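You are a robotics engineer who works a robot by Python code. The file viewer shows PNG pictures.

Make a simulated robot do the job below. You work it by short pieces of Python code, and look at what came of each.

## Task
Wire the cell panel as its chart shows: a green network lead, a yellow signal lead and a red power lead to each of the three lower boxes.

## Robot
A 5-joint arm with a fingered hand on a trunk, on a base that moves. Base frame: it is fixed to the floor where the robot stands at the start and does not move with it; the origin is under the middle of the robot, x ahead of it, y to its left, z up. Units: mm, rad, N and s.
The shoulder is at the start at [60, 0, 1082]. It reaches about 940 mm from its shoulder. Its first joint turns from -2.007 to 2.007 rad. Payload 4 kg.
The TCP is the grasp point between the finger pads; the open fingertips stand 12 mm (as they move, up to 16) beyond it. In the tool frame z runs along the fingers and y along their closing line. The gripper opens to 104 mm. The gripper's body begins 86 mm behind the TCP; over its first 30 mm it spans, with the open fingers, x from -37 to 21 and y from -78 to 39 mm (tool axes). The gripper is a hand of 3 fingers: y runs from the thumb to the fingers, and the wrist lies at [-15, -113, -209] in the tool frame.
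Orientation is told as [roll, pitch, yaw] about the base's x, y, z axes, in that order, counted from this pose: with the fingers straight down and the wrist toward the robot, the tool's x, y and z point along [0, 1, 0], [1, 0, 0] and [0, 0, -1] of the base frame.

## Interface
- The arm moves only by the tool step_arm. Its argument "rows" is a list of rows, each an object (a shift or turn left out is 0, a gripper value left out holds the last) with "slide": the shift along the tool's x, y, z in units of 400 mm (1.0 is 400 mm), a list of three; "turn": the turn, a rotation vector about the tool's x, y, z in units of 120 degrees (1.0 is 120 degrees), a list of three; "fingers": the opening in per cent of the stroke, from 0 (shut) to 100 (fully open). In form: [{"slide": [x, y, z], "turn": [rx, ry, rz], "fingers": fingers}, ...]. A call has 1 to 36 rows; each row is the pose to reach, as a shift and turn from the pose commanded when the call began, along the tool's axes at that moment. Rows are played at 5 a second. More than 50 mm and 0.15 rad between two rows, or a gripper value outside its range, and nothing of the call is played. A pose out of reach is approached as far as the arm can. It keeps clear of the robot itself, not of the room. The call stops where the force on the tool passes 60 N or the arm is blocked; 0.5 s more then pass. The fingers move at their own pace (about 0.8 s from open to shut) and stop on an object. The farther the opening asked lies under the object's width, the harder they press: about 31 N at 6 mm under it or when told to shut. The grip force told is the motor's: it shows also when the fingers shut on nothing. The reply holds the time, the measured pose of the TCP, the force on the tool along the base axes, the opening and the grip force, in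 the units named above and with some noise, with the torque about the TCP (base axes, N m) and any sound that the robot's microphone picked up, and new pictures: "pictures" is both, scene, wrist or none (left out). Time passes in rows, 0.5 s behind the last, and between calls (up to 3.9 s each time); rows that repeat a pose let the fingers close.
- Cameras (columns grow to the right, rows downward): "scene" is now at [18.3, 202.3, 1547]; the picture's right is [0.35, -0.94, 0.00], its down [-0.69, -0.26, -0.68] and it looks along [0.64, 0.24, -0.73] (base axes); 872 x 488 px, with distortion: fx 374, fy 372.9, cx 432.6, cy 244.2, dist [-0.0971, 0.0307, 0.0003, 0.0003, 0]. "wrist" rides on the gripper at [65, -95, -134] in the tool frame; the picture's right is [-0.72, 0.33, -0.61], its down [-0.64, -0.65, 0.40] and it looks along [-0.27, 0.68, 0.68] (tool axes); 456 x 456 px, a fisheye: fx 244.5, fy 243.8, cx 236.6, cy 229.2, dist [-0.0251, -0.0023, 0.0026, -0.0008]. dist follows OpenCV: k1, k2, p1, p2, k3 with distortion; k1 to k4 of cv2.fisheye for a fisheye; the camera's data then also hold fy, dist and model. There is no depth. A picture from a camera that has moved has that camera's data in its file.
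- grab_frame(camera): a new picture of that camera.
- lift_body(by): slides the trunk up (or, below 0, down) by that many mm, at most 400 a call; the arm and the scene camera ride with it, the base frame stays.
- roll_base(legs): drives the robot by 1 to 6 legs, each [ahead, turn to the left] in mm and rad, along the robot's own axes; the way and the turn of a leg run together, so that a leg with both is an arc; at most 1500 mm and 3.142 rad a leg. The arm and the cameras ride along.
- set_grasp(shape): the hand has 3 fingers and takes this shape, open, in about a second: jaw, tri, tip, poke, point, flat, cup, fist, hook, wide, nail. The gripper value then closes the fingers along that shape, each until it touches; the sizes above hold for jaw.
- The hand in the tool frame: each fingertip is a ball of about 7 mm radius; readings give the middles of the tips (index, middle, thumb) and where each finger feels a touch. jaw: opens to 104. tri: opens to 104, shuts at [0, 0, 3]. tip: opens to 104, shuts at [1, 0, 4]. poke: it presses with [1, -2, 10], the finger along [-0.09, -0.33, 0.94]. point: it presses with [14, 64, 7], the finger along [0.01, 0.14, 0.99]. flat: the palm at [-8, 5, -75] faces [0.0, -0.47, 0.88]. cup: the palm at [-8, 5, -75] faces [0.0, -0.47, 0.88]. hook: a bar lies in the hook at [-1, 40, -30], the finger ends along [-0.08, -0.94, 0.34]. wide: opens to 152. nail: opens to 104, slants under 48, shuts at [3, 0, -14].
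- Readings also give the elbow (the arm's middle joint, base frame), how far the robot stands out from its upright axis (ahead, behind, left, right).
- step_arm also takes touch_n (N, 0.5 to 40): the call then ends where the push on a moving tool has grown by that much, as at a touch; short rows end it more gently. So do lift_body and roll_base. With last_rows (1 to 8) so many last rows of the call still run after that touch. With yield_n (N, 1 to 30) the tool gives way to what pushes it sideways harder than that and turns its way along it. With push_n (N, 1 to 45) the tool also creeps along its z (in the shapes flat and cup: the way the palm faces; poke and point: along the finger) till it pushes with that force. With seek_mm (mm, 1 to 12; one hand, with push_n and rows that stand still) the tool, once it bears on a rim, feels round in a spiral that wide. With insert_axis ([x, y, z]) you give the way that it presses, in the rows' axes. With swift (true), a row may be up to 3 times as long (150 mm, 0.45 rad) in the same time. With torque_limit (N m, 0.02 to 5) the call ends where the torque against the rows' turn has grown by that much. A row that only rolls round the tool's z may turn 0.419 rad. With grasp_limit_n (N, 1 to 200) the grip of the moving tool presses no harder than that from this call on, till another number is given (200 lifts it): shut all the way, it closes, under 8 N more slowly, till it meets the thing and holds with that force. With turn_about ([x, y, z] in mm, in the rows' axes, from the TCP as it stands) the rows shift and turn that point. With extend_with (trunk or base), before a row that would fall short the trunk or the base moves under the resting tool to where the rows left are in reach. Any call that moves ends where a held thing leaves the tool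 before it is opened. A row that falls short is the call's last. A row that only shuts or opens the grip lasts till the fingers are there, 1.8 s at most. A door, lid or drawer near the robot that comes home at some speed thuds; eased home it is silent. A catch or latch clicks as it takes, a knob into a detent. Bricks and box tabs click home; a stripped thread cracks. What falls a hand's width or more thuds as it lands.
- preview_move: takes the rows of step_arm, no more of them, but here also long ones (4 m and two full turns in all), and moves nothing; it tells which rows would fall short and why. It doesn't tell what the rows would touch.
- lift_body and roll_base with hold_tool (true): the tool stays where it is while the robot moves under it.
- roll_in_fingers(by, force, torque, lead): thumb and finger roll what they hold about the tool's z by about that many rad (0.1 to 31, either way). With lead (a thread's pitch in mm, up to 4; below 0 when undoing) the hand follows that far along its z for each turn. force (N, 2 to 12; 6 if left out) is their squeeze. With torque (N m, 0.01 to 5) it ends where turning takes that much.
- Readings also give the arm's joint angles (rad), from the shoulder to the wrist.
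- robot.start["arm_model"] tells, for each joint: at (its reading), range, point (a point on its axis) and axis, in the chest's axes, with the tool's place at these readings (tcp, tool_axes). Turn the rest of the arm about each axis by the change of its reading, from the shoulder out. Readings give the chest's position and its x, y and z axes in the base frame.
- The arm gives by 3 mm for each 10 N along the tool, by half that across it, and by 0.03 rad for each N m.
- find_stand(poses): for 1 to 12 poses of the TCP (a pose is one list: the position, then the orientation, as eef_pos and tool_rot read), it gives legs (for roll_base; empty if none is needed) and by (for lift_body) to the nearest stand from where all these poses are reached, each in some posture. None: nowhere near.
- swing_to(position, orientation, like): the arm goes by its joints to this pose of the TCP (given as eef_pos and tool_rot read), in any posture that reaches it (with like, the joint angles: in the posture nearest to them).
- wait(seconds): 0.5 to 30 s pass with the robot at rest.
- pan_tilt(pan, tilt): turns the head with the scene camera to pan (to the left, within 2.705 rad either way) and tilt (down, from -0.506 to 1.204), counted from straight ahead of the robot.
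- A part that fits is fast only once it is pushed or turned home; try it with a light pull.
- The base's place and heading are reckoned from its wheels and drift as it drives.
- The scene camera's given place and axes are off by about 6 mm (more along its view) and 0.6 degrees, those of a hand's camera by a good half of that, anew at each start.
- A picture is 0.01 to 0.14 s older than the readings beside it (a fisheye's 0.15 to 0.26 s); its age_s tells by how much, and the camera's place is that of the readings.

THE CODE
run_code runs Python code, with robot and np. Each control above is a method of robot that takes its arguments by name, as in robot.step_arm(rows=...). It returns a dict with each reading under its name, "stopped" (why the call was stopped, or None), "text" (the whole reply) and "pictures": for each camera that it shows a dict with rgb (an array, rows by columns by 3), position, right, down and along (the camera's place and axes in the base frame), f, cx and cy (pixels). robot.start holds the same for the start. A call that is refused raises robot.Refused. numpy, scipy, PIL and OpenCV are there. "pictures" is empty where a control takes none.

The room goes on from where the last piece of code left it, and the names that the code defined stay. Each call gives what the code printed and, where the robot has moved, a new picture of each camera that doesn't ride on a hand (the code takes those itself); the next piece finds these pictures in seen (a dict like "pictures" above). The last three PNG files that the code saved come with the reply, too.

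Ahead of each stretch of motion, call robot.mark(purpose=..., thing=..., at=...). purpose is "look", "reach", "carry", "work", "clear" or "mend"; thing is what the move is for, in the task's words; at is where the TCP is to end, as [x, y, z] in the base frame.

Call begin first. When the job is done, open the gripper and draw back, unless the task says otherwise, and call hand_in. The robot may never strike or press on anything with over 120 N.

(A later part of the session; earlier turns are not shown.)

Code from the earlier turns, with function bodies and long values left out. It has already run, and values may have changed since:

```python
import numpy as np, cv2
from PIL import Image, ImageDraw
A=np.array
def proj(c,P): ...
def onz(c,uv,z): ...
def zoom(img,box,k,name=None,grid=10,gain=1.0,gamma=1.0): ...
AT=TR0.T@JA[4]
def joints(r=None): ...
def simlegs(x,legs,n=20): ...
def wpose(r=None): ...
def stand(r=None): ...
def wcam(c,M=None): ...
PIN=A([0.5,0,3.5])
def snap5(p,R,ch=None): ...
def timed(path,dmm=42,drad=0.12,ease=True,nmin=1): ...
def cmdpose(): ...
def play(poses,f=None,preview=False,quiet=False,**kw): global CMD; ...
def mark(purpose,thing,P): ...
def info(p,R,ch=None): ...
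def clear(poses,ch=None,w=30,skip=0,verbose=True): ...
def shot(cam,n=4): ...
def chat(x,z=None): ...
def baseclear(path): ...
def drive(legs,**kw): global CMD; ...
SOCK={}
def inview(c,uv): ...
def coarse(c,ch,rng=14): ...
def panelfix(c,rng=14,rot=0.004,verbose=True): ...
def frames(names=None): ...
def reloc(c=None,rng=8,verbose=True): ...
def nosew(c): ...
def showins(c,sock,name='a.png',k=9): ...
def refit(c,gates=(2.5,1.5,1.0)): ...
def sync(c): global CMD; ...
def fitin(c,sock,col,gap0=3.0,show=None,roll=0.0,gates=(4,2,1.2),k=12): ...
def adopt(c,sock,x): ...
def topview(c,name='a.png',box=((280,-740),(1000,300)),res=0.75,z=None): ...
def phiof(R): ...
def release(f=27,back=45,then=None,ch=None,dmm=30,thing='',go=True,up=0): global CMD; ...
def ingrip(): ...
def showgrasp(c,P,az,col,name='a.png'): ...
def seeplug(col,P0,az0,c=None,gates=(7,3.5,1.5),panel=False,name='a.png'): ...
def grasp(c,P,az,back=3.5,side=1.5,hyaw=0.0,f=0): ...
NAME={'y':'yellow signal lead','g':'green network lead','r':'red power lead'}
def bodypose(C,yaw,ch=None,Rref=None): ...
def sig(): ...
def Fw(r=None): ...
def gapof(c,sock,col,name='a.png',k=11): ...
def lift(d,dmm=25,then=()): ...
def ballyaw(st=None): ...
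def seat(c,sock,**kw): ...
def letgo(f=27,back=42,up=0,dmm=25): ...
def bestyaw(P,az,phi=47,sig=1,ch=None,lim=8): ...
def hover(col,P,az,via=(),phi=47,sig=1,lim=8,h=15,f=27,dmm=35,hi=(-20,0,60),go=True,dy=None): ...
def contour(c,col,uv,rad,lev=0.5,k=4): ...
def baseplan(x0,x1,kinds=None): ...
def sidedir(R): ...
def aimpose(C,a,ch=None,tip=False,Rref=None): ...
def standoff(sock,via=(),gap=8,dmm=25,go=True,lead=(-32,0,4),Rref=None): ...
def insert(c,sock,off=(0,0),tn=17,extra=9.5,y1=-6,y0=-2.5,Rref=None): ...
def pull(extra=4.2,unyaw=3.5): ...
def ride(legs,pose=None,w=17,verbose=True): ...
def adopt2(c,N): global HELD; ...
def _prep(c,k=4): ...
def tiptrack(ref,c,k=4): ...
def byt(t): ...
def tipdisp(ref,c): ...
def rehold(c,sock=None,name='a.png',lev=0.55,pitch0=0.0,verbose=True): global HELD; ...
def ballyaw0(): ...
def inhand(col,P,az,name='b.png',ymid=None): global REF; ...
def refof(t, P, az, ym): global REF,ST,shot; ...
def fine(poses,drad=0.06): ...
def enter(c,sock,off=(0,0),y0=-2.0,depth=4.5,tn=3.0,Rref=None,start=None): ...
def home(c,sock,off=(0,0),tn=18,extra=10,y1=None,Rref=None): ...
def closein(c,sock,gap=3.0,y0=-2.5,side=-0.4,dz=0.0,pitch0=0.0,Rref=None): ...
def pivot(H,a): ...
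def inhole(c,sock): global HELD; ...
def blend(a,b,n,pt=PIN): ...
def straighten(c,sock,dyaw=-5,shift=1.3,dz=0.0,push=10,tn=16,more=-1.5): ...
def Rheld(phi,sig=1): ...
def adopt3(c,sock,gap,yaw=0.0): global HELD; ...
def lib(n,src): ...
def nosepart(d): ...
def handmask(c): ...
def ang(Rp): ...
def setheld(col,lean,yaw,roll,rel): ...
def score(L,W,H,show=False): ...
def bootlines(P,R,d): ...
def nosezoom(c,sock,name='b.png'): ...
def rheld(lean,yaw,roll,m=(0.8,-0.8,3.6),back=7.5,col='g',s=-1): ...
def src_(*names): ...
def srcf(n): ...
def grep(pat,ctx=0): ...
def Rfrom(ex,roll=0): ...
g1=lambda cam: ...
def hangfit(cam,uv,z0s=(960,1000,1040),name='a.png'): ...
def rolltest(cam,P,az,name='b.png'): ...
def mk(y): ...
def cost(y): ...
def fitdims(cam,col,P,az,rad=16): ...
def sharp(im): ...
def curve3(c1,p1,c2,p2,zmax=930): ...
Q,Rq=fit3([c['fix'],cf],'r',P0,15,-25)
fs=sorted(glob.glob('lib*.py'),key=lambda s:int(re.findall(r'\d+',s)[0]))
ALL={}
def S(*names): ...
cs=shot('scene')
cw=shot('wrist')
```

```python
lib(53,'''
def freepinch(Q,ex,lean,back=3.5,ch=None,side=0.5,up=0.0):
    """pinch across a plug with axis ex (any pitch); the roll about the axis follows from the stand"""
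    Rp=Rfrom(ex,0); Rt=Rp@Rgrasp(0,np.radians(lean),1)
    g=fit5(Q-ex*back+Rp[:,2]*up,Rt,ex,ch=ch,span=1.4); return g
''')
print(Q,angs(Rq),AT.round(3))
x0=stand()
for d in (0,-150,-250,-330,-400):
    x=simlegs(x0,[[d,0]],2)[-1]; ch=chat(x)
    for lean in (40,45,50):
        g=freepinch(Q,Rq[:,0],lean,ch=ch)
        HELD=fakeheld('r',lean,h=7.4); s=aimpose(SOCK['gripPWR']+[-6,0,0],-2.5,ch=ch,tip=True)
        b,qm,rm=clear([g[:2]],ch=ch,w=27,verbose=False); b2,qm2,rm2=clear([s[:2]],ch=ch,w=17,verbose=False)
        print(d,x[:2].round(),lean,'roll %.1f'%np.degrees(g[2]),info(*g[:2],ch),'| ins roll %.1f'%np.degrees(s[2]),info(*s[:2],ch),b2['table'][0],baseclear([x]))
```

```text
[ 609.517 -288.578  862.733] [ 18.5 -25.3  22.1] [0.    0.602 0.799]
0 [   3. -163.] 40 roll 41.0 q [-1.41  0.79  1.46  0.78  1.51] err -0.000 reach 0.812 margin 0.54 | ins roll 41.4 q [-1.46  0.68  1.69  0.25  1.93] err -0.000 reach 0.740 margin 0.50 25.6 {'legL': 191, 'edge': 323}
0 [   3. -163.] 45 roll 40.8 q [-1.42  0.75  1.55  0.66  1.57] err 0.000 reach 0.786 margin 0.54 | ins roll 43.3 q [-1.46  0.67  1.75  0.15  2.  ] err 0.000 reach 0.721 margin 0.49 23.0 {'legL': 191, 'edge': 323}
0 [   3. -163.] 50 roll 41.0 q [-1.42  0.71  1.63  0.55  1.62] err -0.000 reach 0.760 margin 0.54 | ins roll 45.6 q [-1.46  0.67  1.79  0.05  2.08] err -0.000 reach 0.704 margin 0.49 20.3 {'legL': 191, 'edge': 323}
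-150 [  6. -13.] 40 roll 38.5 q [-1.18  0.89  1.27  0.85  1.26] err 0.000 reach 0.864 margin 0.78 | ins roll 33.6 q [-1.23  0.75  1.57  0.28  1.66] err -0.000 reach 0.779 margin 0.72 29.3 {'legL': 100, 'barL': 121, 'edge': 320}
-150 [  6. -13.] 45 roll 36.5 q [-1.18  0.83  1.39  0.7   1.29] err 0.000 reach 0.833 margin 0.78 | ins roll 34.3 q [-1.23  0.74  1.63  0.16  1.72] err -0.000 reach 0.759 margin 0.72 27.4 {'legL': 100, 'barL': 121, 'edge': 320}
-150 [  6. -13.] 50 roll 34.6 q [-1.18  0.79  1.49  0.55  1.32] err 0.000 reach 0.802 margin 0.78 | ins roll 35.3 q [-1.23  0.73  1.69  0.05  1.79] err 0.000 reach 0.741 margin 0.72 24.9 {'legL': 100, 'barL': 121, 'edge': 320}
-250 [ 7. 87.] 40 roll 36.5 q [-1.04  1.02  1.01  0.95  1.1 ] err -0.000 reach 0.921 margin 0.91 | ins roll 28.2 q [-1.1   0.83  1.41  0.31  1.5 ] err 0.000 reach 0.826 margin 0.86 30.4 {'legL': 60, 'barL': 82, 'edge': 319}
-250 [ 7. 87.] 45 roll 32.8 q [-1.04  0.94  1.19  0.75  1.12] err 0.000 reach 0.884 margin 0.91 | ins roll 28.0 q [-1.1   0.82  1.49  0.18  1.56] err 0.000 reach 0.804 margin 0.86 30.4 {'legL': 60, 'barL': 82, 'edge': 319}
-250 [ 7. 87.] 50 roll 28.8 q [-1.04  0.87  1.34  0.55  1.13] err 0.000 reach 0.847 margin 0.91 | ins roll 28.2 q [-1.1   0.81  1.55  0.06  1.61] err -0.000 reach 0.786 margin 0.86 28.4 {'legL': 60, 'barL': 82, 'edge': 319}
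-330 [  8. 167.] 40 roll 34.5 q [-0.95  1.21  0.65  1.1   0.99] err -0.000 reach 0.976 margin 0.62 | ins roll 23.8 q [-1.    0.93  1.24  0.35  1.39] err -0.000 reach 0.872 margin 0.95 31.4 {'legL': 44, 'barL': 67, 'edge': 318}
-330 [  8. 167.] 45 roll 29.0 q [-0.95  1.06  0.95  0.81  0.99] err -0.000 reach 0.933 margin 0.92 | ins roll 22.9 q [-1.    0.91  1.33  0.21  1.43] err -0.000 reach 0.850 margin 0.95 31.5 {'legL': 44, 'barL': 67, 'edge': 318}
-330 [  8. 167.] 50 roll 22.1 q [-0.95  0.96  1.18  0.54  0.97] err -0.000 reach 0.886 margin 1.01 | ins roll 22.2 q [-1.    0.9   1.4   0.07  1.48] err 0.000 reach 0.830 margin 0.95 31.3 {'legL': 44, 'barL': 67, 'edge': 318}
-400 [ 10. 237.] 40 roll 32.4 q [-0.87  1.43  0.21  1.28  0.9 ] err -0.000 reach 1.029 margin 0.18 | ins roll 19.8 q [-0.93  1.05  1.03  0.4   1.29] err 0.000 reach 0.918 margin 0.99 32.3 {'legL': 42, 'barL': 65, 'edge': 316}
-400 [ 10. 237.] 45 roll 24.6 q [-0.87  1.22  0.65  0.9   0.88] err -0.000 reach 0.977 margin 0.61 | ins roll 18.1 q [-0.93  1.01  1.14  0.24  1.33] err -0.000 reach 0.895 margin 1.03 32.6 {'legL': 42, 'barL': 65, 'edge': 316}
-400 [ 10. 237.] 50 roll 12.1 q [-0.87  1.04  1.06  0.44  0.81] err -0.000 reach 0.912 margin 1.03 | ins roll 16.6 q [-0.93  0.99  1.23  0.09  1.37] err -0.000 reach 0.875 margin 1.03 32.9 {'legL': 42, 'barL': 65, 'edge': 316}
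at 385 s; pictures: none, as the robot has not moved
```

```python
cs=shot('scene',n=6); cf,x,_=panelfix(wcam(cs),14); c=reloc()
uv=proj(cf,Q); a=zoom(cf,(uv[0]-50,uv[1]-40,uv[0]+85,uv[1]+60),8,'a.png',10,gain=1.5)
uv=proj(c['fix'],Q); zoom(c['fix'],(0,uv[1]-50,uv[0]+120,uv[1]+100),7,'b.png',10,gain=1.5)
legs=[[-340,0]]; ride(legs,w=27)
```

```text
panel n 131 med px 0.05 shift [0.5 0.3 0. ] rot [-0.11  0.01  0.12] sd [ 1.37  1.16 30.  ]
panel n 120 med px 0.04 shift [ 0.5  0.6 -0.1] rot [-0.21  0.21 -0.01] sd [0.66 0.47 0.29]
ride {} tool ends [ 522. -161. 1004.] stand [  9. 177.] -90.9 {'legL': 44, 'barL': 66, 'edge': 317}
at 385 s; pictures: a.png, b.png
```

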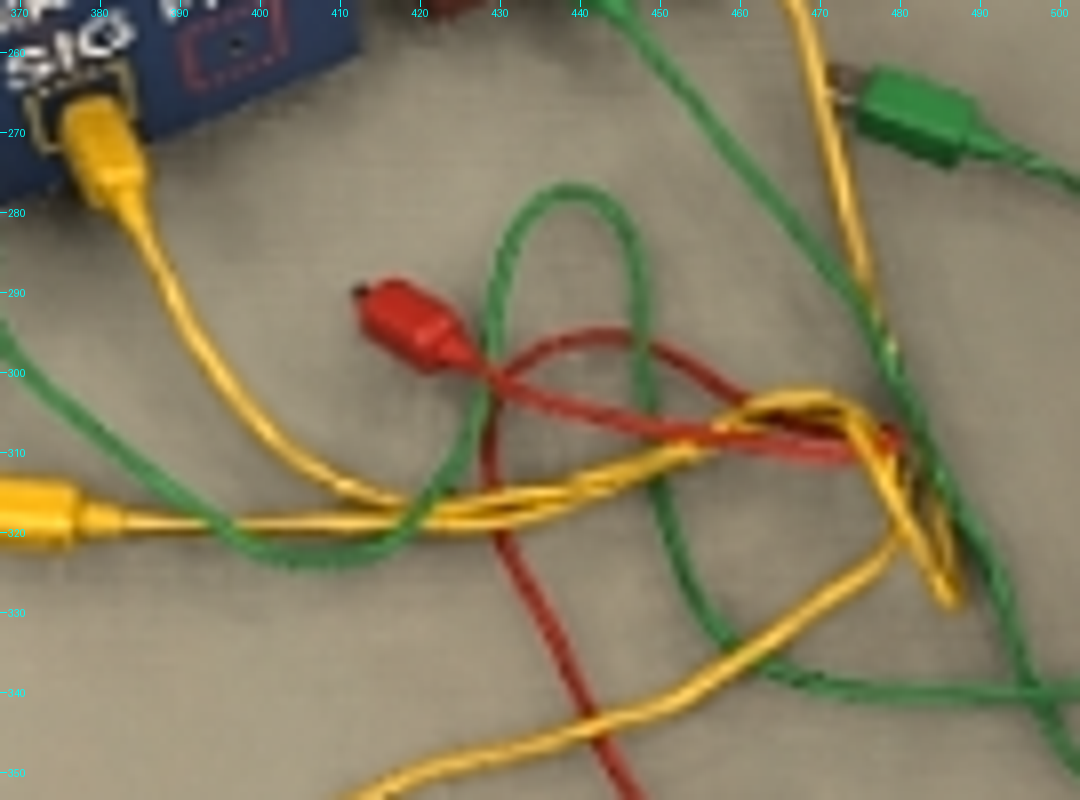

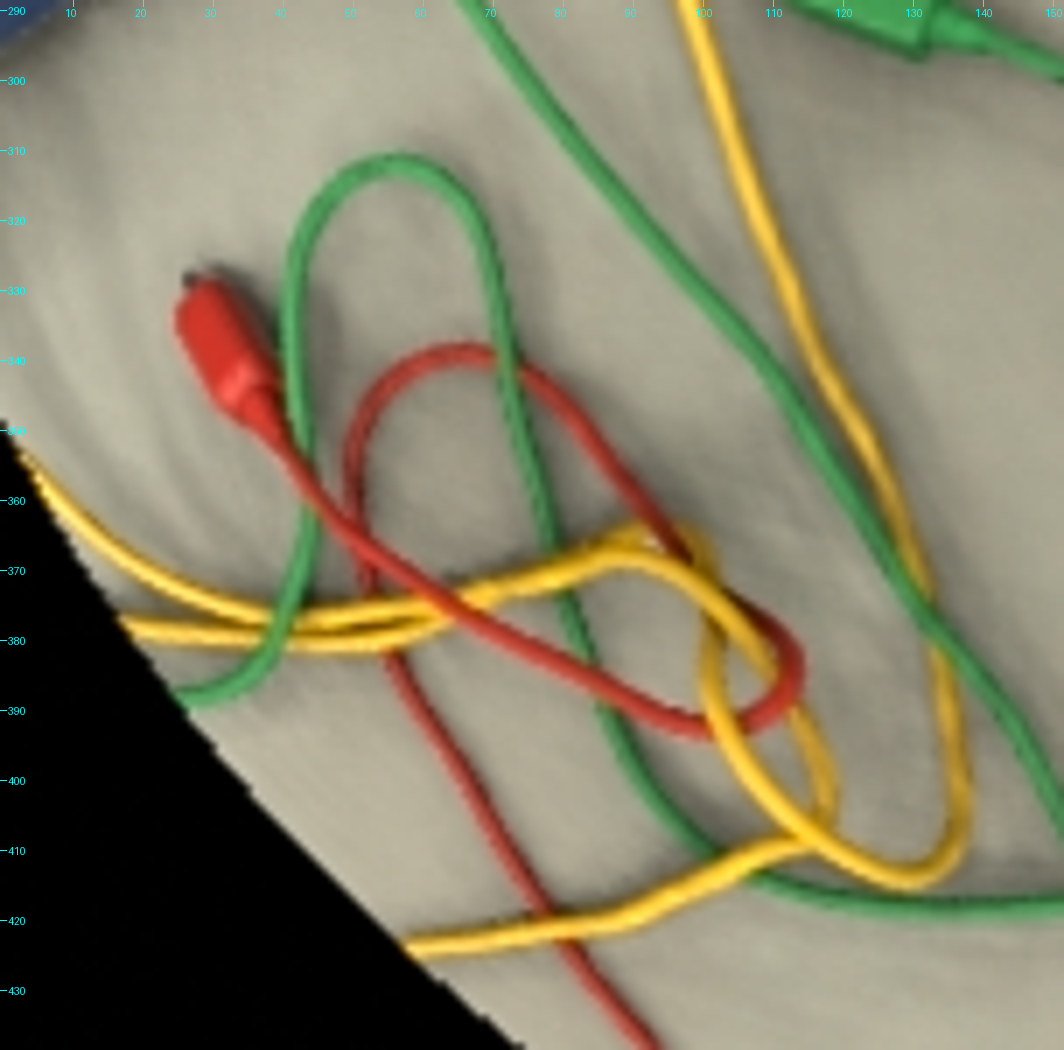

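```python
lib(54,'''
def curve3(c1,pts1,c2,pts2,zr=(845,1100)):
    """points of a cable seen in picture 1, placed where their rays meet its polyline in picture 2"""
    B=A(pts2,float); B=np.concatenate([np.linspace(a,b,30) for a,b in zip(B,B[1:])]); out=[]
    for uv in pts1:
        zs=np.arange(zr[0],zr[1],.5); Ps=A([onz(c1,A(uv,float),z) for z in zs]); q=proj(c2,Ps)
        d=np.linalg.norm(q[:,None]-B[None],axis=2).min(1); i=d.argmin(); out.append(Ps[i]); print(uv,Ps[i].round(1),'miss %.1f'%d[i])
    return A(out)
''')
G=curve3(c['fix'],[(44,360),(43,350),(41.5,340),(41.5,330),(43.5,320),(49,313),(56,311.5)],cf,[(420,318),(425,311),(428,302),(429,294),(430,286),(433,280),(439,277.3),(445,280),(447.5,288)],zr=(848,890))
for d,lean in ((-340,50),(-340,52),(-380,50),(-360,51)):
    x=simlegs(stand(),[[d,0]],2)[-1]; ch=chat(x); g=freepinch(Q,Rq[:,0],lean,ch=ch)
    I=g[0]+g[1]@A([0,20.5,3]); T=g[0]+g[1]@A([0,-20.5,3])
    print(d,lean,'roll %.1f'%np.degrees(g[2]),'index',I.round(1),'thumb',T.round(1),'to green',np.linalg.norm(G-I,axis=1).min().round(1),'phi %.1f'%phiof(g[1]),clear([g[:2]],ch=ch,w=27,verbose=False)[0]['table'])
```

```text
(44, 360) [ 577.7 -292.4  865.5] miss 0.1
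(43, 350) [ 587.5 -300.7  870.5] miss 0.1
(41.5, 340) [ 597.5 -307.7  875.5] miss 0.1
(41.5, 330) [ 607.8 -314.7  876.5] miss 0.1
(43.5, 320) [ 614.3 -326.7  883.5] miss 0.0
(49, 313) [ 627.4 -330.9  862.5] miss 0.6
(56, 311.5) [ 620.9 -344.   869.5] miss 0.0
-340 50 roll 21.0 index [ 609.  -308.9  857.8] thumb [ 602.8 -270.6  871.1] to green 19.6 phi 29.6 (0.8, 0, 0)
-340 52 roll 17.0 index [ 609.7 -309.2  859. ] thumb [ 602.1 -270.4  869.9] to green 18.4 phi 29.7 (2.0, 0, 0)
-380 50 roll 15.7 index [ 609.9 -309.2  859.4] thumb [ 601.9 -270.3  869.5] to green 18.0 phi 27.6 (2.4, 0, 0)
-360 51 roll 16.3 index [ 609.8 -309.2  859.3] thumb [ 602.  -270.3  869.7] to green 18.2 phi 28.6 (2.3, 0, 0)
at 385 s; pictures: none, as the robot has not moved
```

```python
QR1=Q.copy(); RR1=Rq.copy(); c_old=c
mark('mend',NAME['r'],Q)
drive([[-360,0]])
c=reloc(rng=25); print(stand())
g=freepinch(QR1,RR1[:,0],51); print('roll %.1f'%np.degrees(g[2]),info(*g[:2]))
gh=snap5(g[0]+[2,0,24],g[1]); g2=snap5(g[0]+[-8,8,75],g[1])
pa=timed(path5([key5(g2),key5(gh)]),dmm=35); clear(pa,w=27); print(len(pa),key5().round(2),key5(gh).round(2))
```

```text
t 387.5 pinch [ 519.1 -160.8  999.5] F [-0.2 -0.5  0.4] M [0.   0.   0.04] w 26.4 g 0.0 tips [[0.1, 21.3, 4.2], [-9.7, -4.3, -47.3], [0.4, -21.9, 2.3]] stop None
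    stops so far: 1
stand [  8.563 181.368  -1.595] wanted [  9.009 196.763  -1.587]
panel n 250 med px 0.04 shift [1.8 7.6 1.3] rot [-0.38  0.23  0.3 ] sd [0.3  0.29 0.21]
[  8.237 185.335  -1.589]
roll 18.0 q [-0.93  0.97  1.19  0.46  0.92] err -0.000 reach 0.885 margin 1.02
clear {'table': (25.7, 8, 0)} qmargin 0.70 reach 0.887
9 [ 520.6  -154.17 1001.15   54.86    0.71] [ 608.52 -289.58  888.23   59.95    0.93]
at 388 s; pictures: scene
```

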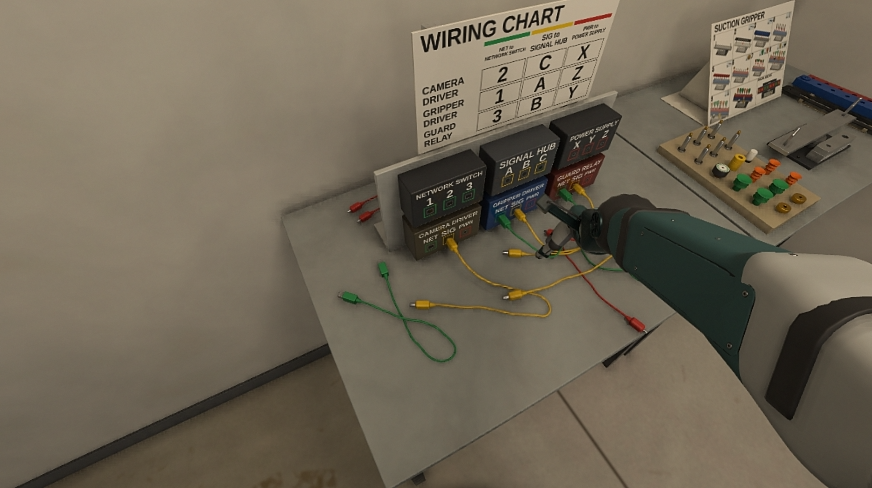

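```python
c_mid=c
mark('reach',NAME['r'],g[0]); play(pa,f=27)
c=reloc()
Q,Rq=fit3([c['fix'],c_mid['fix'],c_old['fix']],'r',QR1,18.5,-25.3,rolls=(0,15,30))
Image.fromarray(np.clip(c['rgb'],0,255).astype('uint8')).resize((1140,1140),Image.LANCZOS).save('b.png')
```

```text
t 389.9 pinch [ 609.  -289.8  886. ] F [-1.1 -0.1  0.3] M [-0.03 -0.    0.01] w 26.4 g 0.0 tips [[0.1, 21.3, 4.2], [-9.7, -4.3, -47.3], [0.4, -21.9, 2.3]] stop None
    joints allow a turn about the tool's z of: [0.0, 0.0]
    stops so far: 1
    err to aim [ 0.5 -0.2 -2.2] [-0.02 -0.05  0.11]
panel n 205 med px 0.07 shift [ 3.  -1.2 -1.2] rot [-0.04  0.4   0.08] sd [0.1  0.07 0.07]
roll0 0 score -32.8 [ 608.6 -289.8  863.3] [ 14.9 -26.4 -16. ] [74, 69, 48] [-0.33  0.03  0.01]
roll0 15 score -32.2 [ 608.6 -289.8  863.3] [ 14.9 -26.4 -15.8] [74, 68, 48] [-0.33  0.02  0.01]
roll0 30 score -28.8 [ 608.4 -289.3  863.3] [ 16.9 -26.1   4.3] [70, 64, 58] [-0.37  0.11 -0.19]
at 390 s; pictures: scene, a.png, b.png
```

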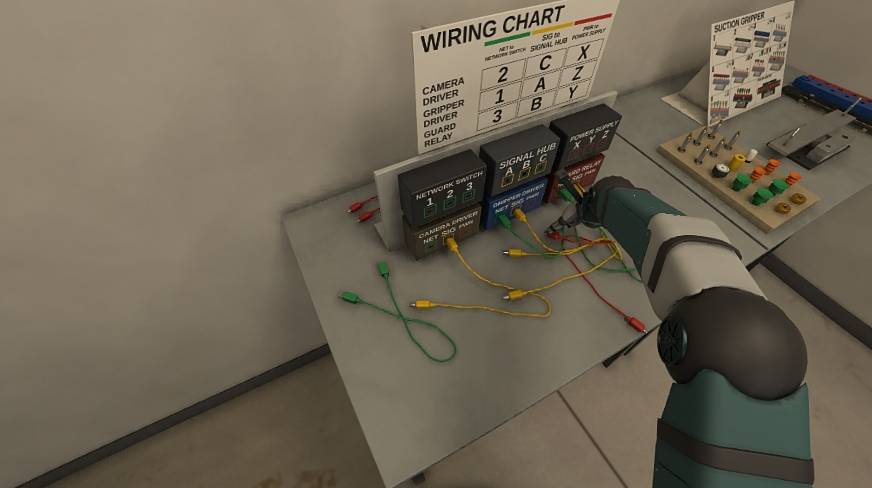

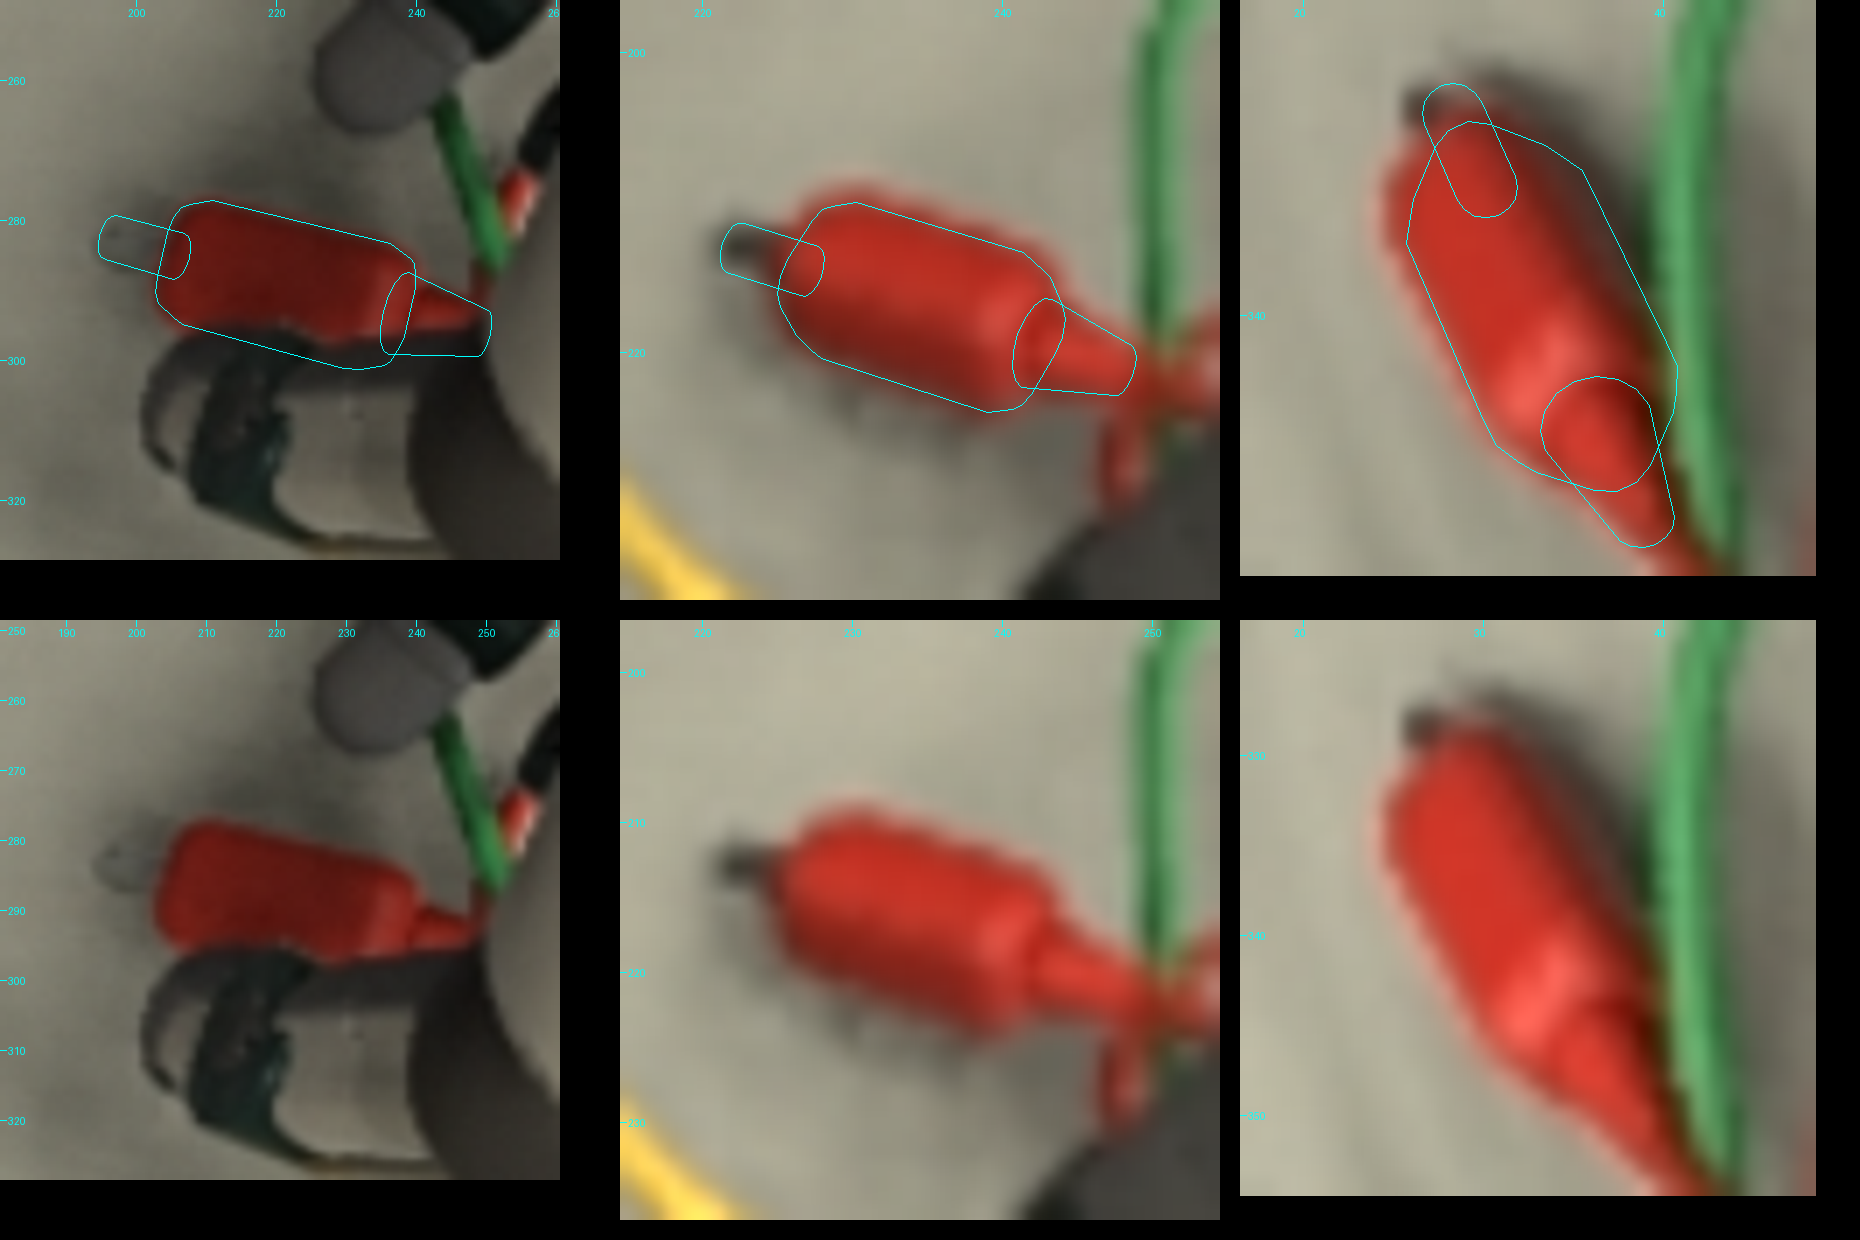

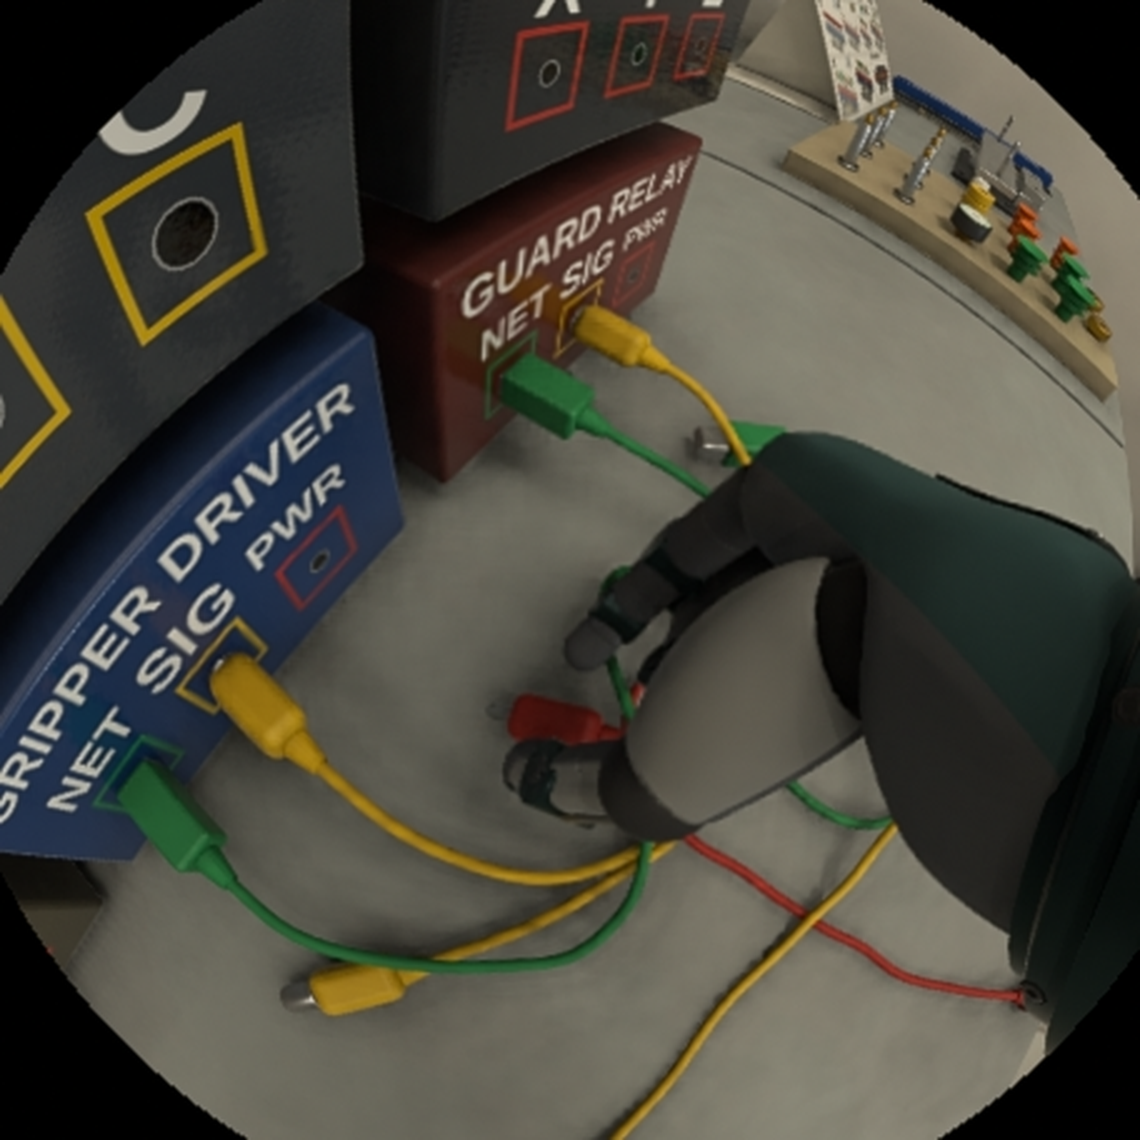

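```python
Q,Rq=fit3([c['fix'],c_mid['fix']],'r',QR1,17,-26,rolls=(0,15,30,-20),show=False)
QQ=Q.copy(); QQ[2]=min(Q[2],863.0); ex=Rq[:,0]
sync(c); g=freepinch(QQ,ex,51,back=3.0); print('roll %.1f'%np.degrees(g[2]))
p,R=cmdpose(); gp=g[0]+g[1][:,1]*-0.3
path=[(p,R),snap5(gp+[1.0,0,12],g[1]),snap5(gp+[.5,0,5],g[1]),(gp,g[1])]
pa=timed(path,dmm=4.5,drad=.04); print(len(pa),[round(float((a+b@PIN)[2]),1) for a,b in pa]); clear(pa,w=27)
r=play(pa+pa[-1:],touch_n=2.5)
c=reloc(); Q2,Rq2=fit3([c['fix']],'r',QQ,*angs(Rq)[:2],rolls=(0,20,-20))
p,R=c['tool']; print('pinch rel',(Rfrom(Rq2[:,0],np.degrees(g[2])).T@(p+R@PIN-Q2)).round(1))
```

```text
roll0 0 score -27.5 [ 608.2 -289.4  864.4] [ 13.3 -29.9 -16.8] [74, 68] [-0.1  -0.01]
roll0 15 score -26.9 [ 608.2 -289.4  864.3] [ 13.4 -29.7 -16.7] [74, 68] [-0.11  0.  ]
roll0 30 score -26.0 [ 608.2 -289.4  864.4] [ 13.3 -30.1 -16.4] [74, 68] [-0.1  -0.01]
roll0 -20 score -27.8 [ 608.2 -289.4  864.4] [ 13.3 -30.  -17.3] [74, 68] [-0.11 -0.  ]
roll 35.6
14 [884.9, 884.2, 883.3, 882.4, 881.5, 880.6, 879.7, 878.8, 877.9, 877.0, 873.8, 869.4, 866.2, 864.7]
clear {'table': (-2.4, 13, 0), 'boxes': (29.9, 10, 17)} qmargin 0.78 reach 0.955
t 393.5 pinch [ 603.9 -289.8  866. ] F [0.1 1.4 1.4] M [-0.02  0.01  0.01] w 28.3 g 0.0 tips [[-0.4, 19.4, 4.0], [-9.7, -4.3, -47.3], [0.4, -21.9, 2.3]] stop stopped in row 15: the force on the tool changed by as much as was asked; the commanded pose now lies on the row's line, as far along as the tool got
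    touch: [[-5.2, 20.8, 10.7], -, -]
    joints allow a turn about the tool's z of: [0.0, 0.0]
    stops so far: 1
    stopped in row 15: the force on the tool changed by as much as was asked; the commanded pose now lies on the row's line, as far along as the tool got
    err to aim [-1.9 -0.1  1.3] [-0.3  -0.56 -0.41]
panel n 98 med px 0.07 shift [-0.1  1.  -1.3] rot [-0.13  0.07  0.14] sd [0.4  0.36 0.21]
roll0 0 score -5.4 [ 607.9 -292.1  870.5] [ -5.9 -53.5 -18.8] [31] [0.01]
roll0 20 score -4.5 [ 608.5 -291.8  869.8] [ -4.1 -50.2 -15.4] [31] [0.01]
roll0 -20 score -5.7 [ 607.5 -292.3  870.9] [ -7.4 -55.6 -21.8] [31] [0.01]
pinch rel [ 1.9 -1.1 -5.1]
at 394 s; pictures: scene, a.png
```

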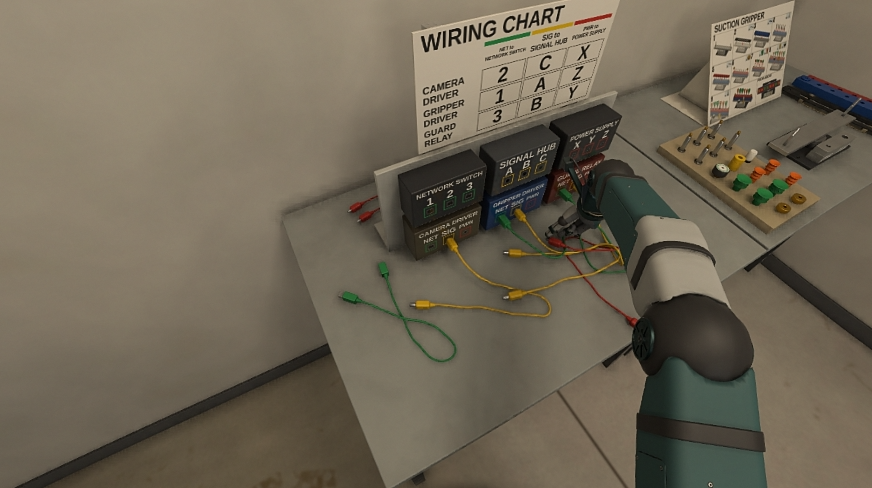

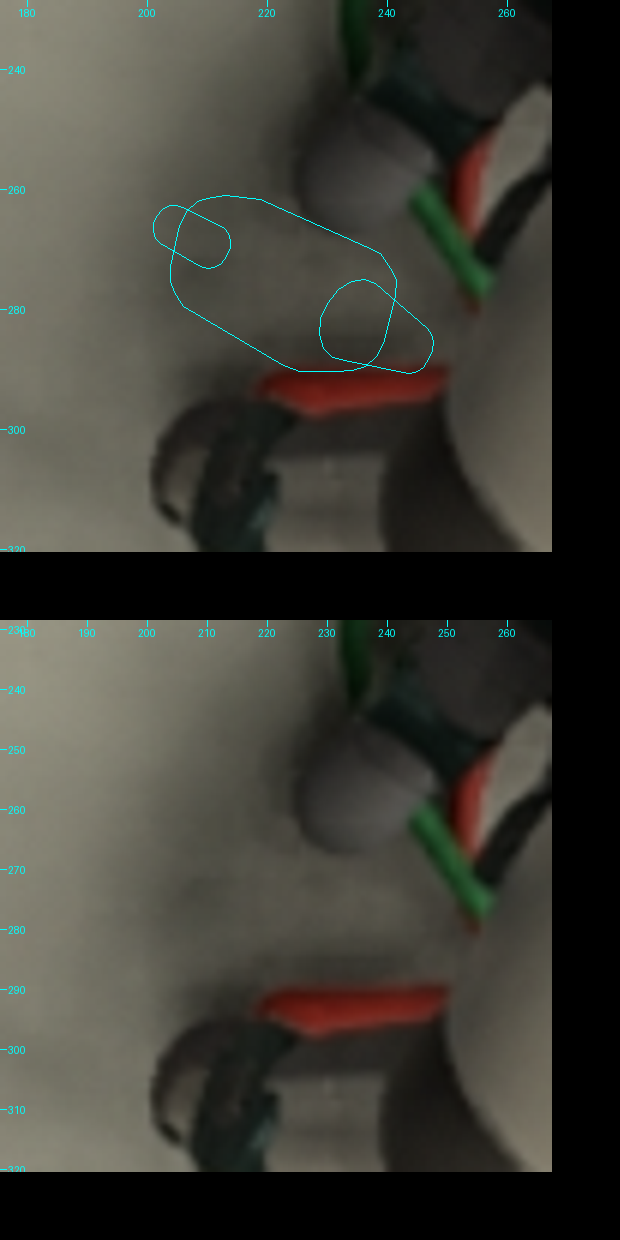

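```python
zoom(c['fix'],(120,180,330,400),5,'a.png',10,gain=1.7,gamma=.85)
cs=shot('scene',n=6); cf,x,_=panelfix(wcam(cs),14); uv=proj(cf,QQ)
zoom(cf,(uv[0]-55,uv[1]-35,uv[0]+75,uv[1]+55),9,'b.png',10,gain=1.5); print(uv)
```

```text
Traceback (most recent call last):
  File "code235", line 2, in <module>
    cs=shot('scene',n=6); cf,x,_=panelfix(wcam(cs),14); uv=proj(cf,QQ)
                                 ~~~~~~~~^^^^^^^^^^^^^
ValueError: need at least one array to concatenate
at 394 s; pictures: a.png
```

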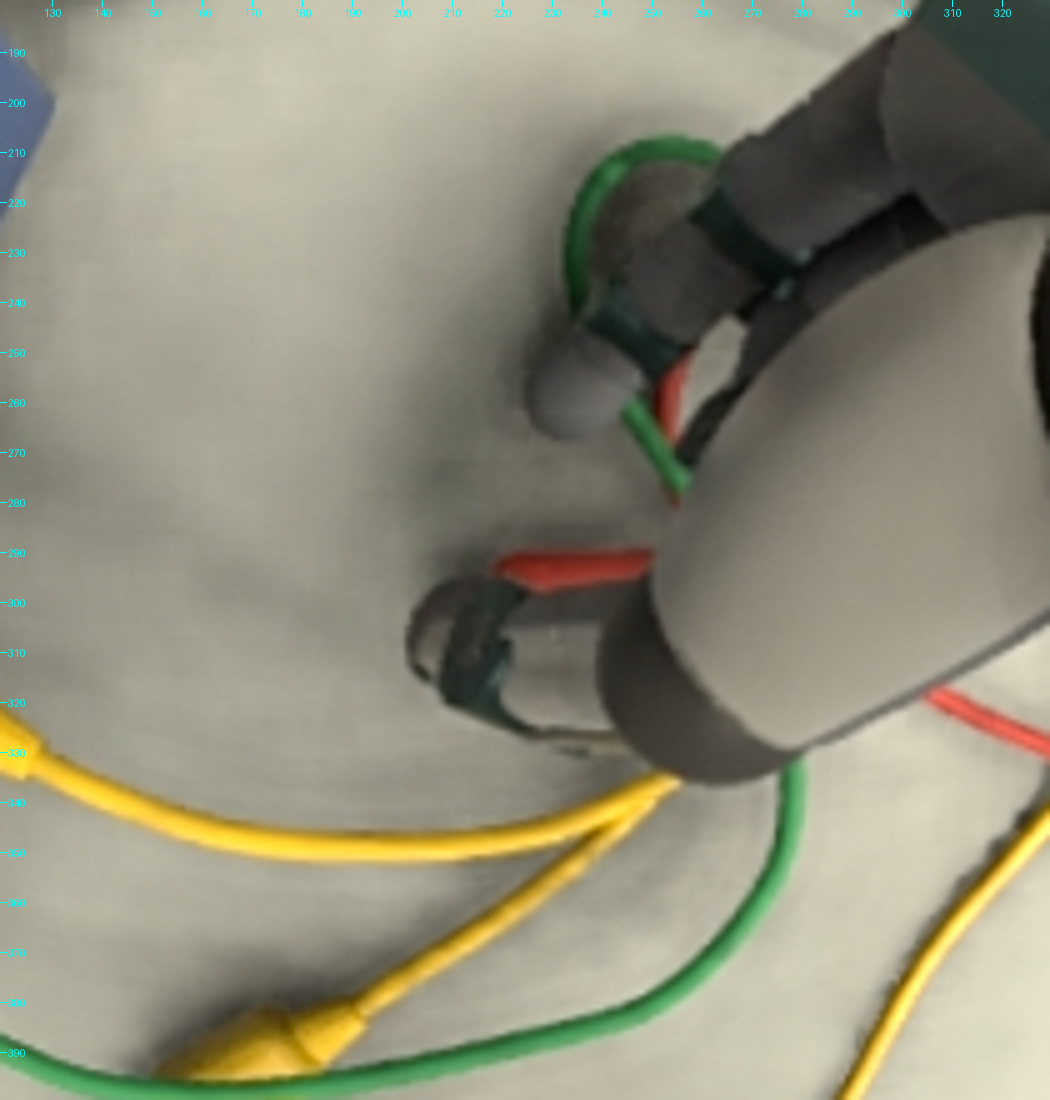

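```python
w_=wcam(cs); uv=proj(w_,QQ)
zoom(w_,(uv[0]-45,uv[1]-35,uv[0]+75,uv[1]+45),10,'b.png',10,gain=1.5); print(uv, proj(w_,A([seatedpt('gripSIG'),seatedpt('gripNET'),seatedpt('camSIG')])))
p,R=c['tool']; print('balls',(p+R@A([0,20,4])).round(1),(p+R@A([0,-21.9,2.3])).round(1),'middle',(p+R@A([-9.7,-4.3,-47.3])).round(1),(p+R@A([-11,30,-23])).round(1))
for z in (858,862,866): print(z,onz(c['fix'],A([219,293.]),z).round(1),onz(c['fix'],A([250,290.]),z).round(1))
```

```text
[552.669 233.33 ] [[519.237 213.284]
 [503.84  219.947]
 [451.283 242.676]]
balls [ 602.7 -306.8  856.2] [ 606.1 -271.5  878.5] middle [ 579.1 -306.4  908.7] [ 582.6 -324.8  871. ]
858 [ 602.9 -279.6  858. ] [ 581.9 -290.4  858. ]
862 [ 603.4 -279.8  862. ] [ 582.9 -290.4  862. ]
866 [ 604. -280.  866.] [ 583.9 -290.3  866. ]
at 394 s; pictures: b.png
```

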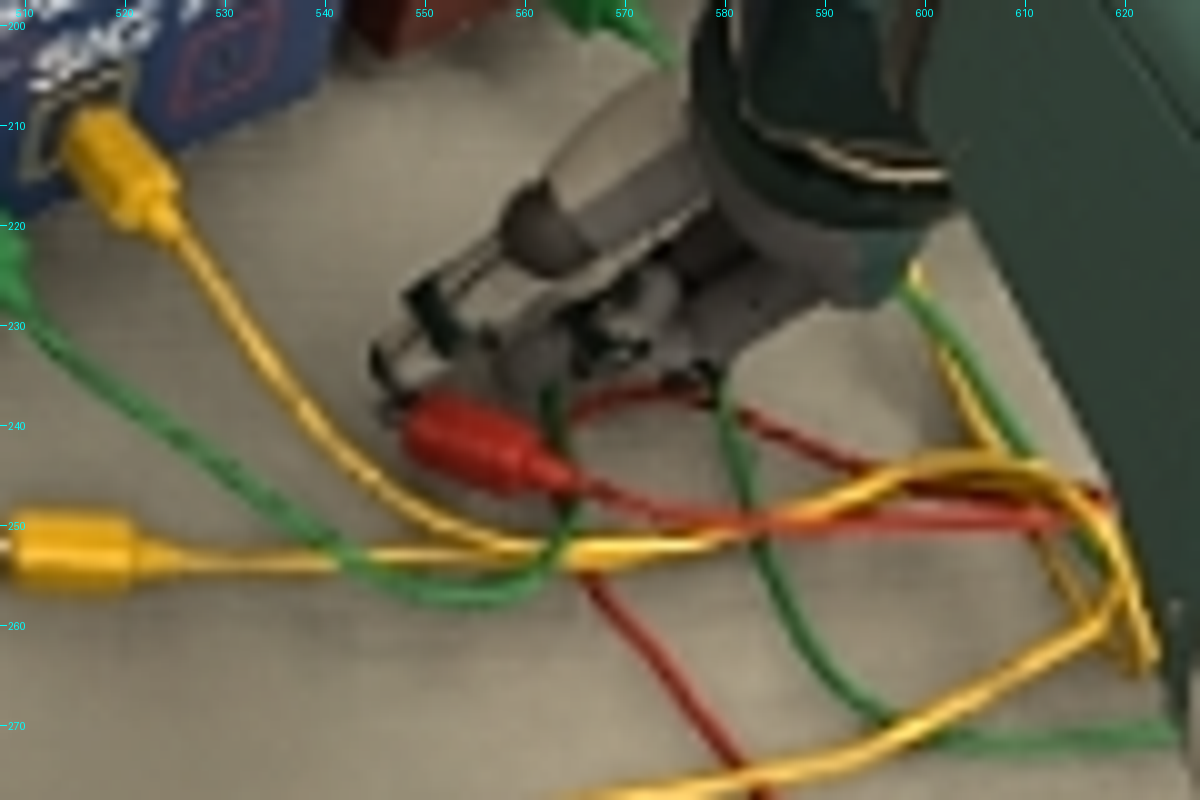

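```python
P0=onz(w_,A([555.,242]),862); print(P0)
Q,Rq=fit3([w_,c['fix']],'r',P0,28,-20,rolls=(0,20,-20))
for ln in (45,48,51,54):
    g=freepinch(Q,Rq[:,0],ln,back=3); print(ln,'roll %.1f'%np.degrees(g[2]),info(*g[:2]),key5(g[:2]).round(2))
print(key5().round(2))
```

```text
[ 586.049 -278.449  862.   ]
roll0 0 score -17.4 [ 587.7 -279.6  860. ] [ 23.1 -13.4  -9.9] [52, 33] [ 0.16 -0.04]
roll0 20 score -17.7 [ 587.6 -279.7  860.1] [ 23.  -12.1  19.9] [53, 33] [ 0.19 -0.03]
roll0 -20 score -17.0 [ 587.2 -279.3  860.5] [ 23.  -12.5 -28.1] [54, 33] [ 0.28 -0.06]
Traceback (most recent call last):
  File "code237", line 4, in <module>
    g=freepinch(Q,Rq[:,0],ln,back=3); print(ln,'roll %.1f'%np.degrees(g[2]),info(*g[:2]),key5(g[:2]).round(2))
                                                                      ~^^^
TypeError: 'NoneType' object is not subscriptable
at 394 s; pictures: a.png
```

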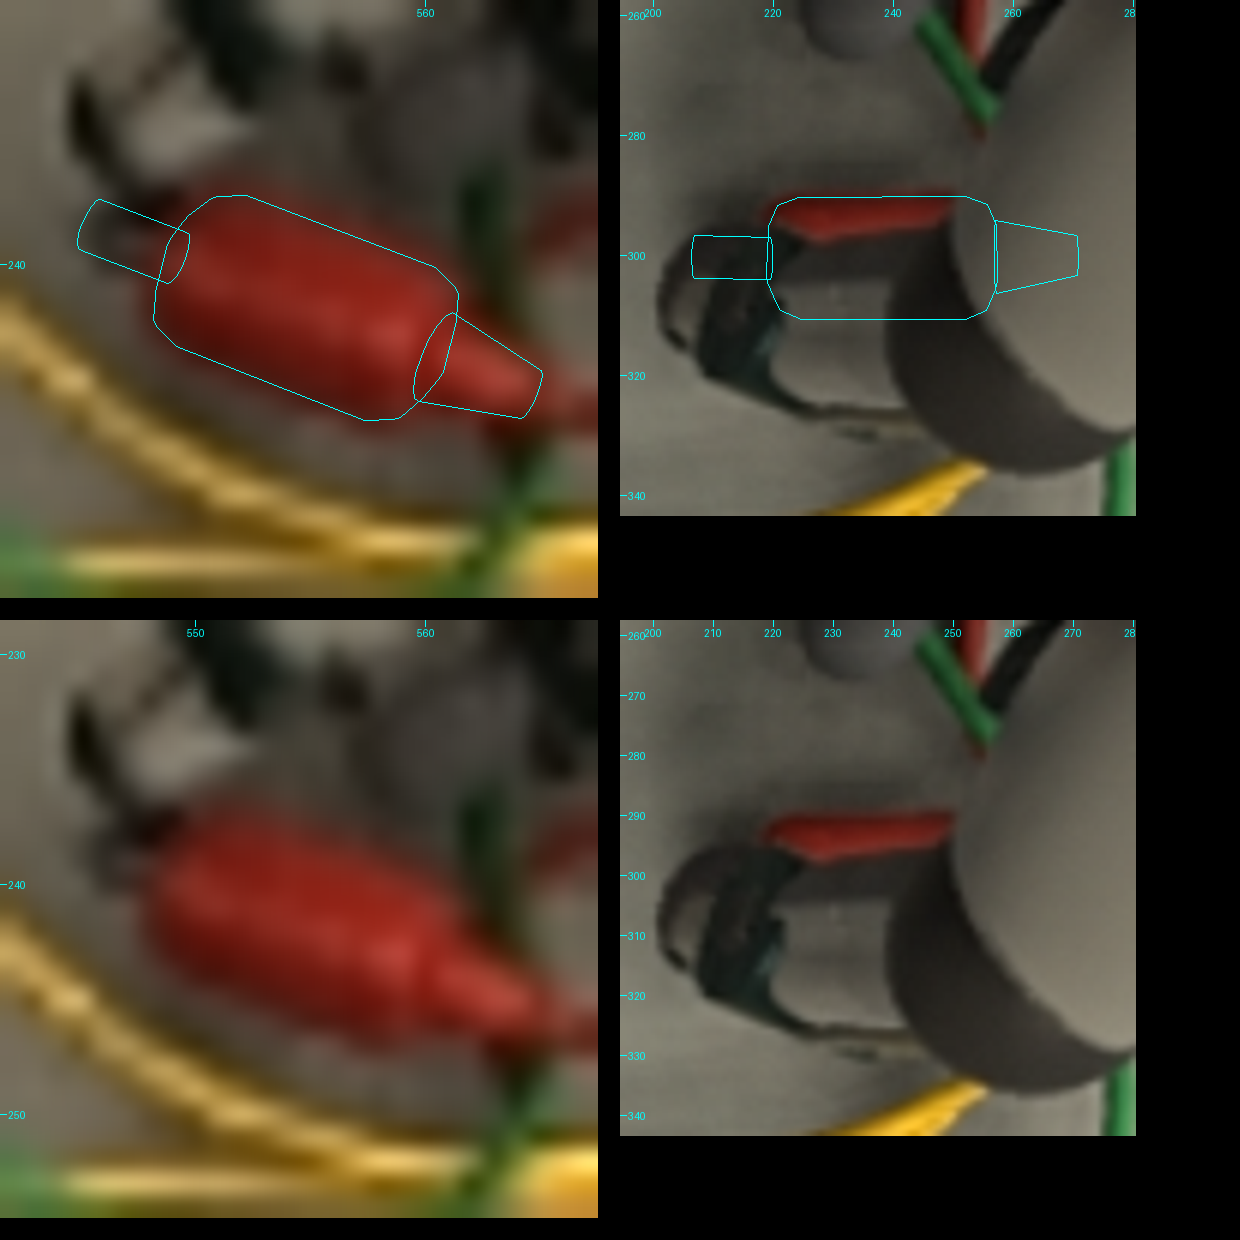

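```python
lib(55,'''
def rollpinch(Q,ex,roll,back=3.0,ch=None,up=0.0,lean0=42,side=0.3):
    """pinch across a plug with axis ex, rolled by that much; the lean in the hand follows from the stand"""
    Rp=Rfrom(ex,roll); Rt=Rp@Rgrasp(0,np.radians(lean0),1)
    g=fit5(Q-ex*back+Rp[:,2]*up+Rp[:,1]*side,Rt,Rp[:,1],ch=ch,span=.8)
    return g[0],g[1],lean0-np.degrees(g[2])
def sag(path):
    return [round(float((a+b@PIN)[2]),1) for a,b in path]
''')
for dy in (0,-4,-8):
  for ro in (0,5,10):
    ex=dirn(23+dy,-12.5); g=rollpinch(Q,ex,ro); HELD=fakeheld('r',g[2],h=7.4); s=aimpose(SOCK['gripPWR']+[-6,0,0],-2.5,tip=True)
    print(dy,ro,'lean in hand %.1f'%g[2],info(*g[:2]),key5(g[:2]).round(2),clear([g[:2]],w=27,verbose=False)[0]['table'],'ins roll %.1f'%np.degrees(s[2]),info(*s[:2]))
```

```text
0 0 lean in hand 37.4 q [-0.93  0.85  1.52  0.01  0.66] err 0.000 reach 0.795 margin 1.03 [ 584.74 -280.55  860.76   46.41    0.66] (4.0, 0, 0) ins roll 23.6 q [-0.98  0.97  1.14  0.44  1.34] err 0.000 reach 0.896 margin 0.97
0 5 lean in hand 35.6 q [-0.93  0.87  1.44  0.16  0.68] err -0.000 reach 0.818 margin 1.03 [ 584.75 -280.55  860.78   51.55    0.68] (2.3, 0, 0) ins roll 24.0 q [-0.98  0.99  1.1   0.5   1.33] err 0.000 reach 0.905 margin 0.97
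0 10 lean in hand 33.5 q [-0.93  0.89  1.35  0.32  0.7 ] err 0.000 reach 0.844 margin 1.03 [ 584.75 -280.55  860.81   56.89    0.7 ] (0.6, 0, 0) ins roll 24.6 q [-0.98  1.01  1.04  0.56  1.31] err -0.000 reach 0.916 margin 0.97
-4 0 lean in hand 41.9 q [-0.92  0.84  1.56 -0.06  0.75] err 0.000 reach 0.781 margin 1.00 [ 584.69 -280.35  860.76   44.09    0.75] (3.9, 0, 0) ins roll 22.5 q [-0.98  0.94  1.23  0.31  1.38] err 0.000 reach 0.875 margin 0.97
-4 5 lean in hand 39.8 q [-0.92  0.85  1.49  0.09  0.78] err -0.000 reach 0.804 margin 1.03 [ 584.69 -280.35  860.78   49.35    0.78] (2.3, 0, 0) ins roll 23.0 q [-0.98  0.96  1.19  0.37  1.36] err -0.000 reach 0.884 margin 0.97
-4 10 lean in hand 37.2 q [-0.92  0.88  1.4   0.25  0.79] err 0.000 reach 0.830 margin 1.03 [ 584.7  -280.35  860.81   54.89    0.79] (0.6, 0, 0) ins roll 23.6 q [-0.98  0.97  1.13  0.45  1.34] err 0.000 reach 0.897 margin 0.97
-8 0 lean in hand 47.1 q [-0.92  0.84  1.61 -0.16  0.85] err 0.000 reach 0.766 margin 0.95 [ 584.65 -280.15  860.76   41.12    0.85] (3.9, 0, 0) ins roll 21.4 q [-0.98  0.92  1.32  0.16  1.43] err -0.000 reach 0.852 margin 0.97
-8 5 lean in hand 44.6 q [-0.92  0.84  1.55 -0.01  0.88] err 0.000 reach 0.787 margin 1.02 [ 584.65 -280.15  860.78   46.51    0.88] (2.2, 0, 0) ins roll 21.9 q [-0.98  0.93  1.28  0.23  1.41] err 0.000 reach 0.863 margin 0.97
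-8 10 lean in hand 41.6 q [-0.92  0.86  1.46  0.16  0.89] err 0.000 reach 0.812 margin 1.03 [ 584.66 -280.15  860.81   52.29    0.89] (0.5, 0, 0) ins roll 22.6 q [-0.98  0.95  1.22  0.32  1.38] err 0.000 reach 0.876 margin 0.97
at 394 s; pictures: none, as the robot has not moved
```

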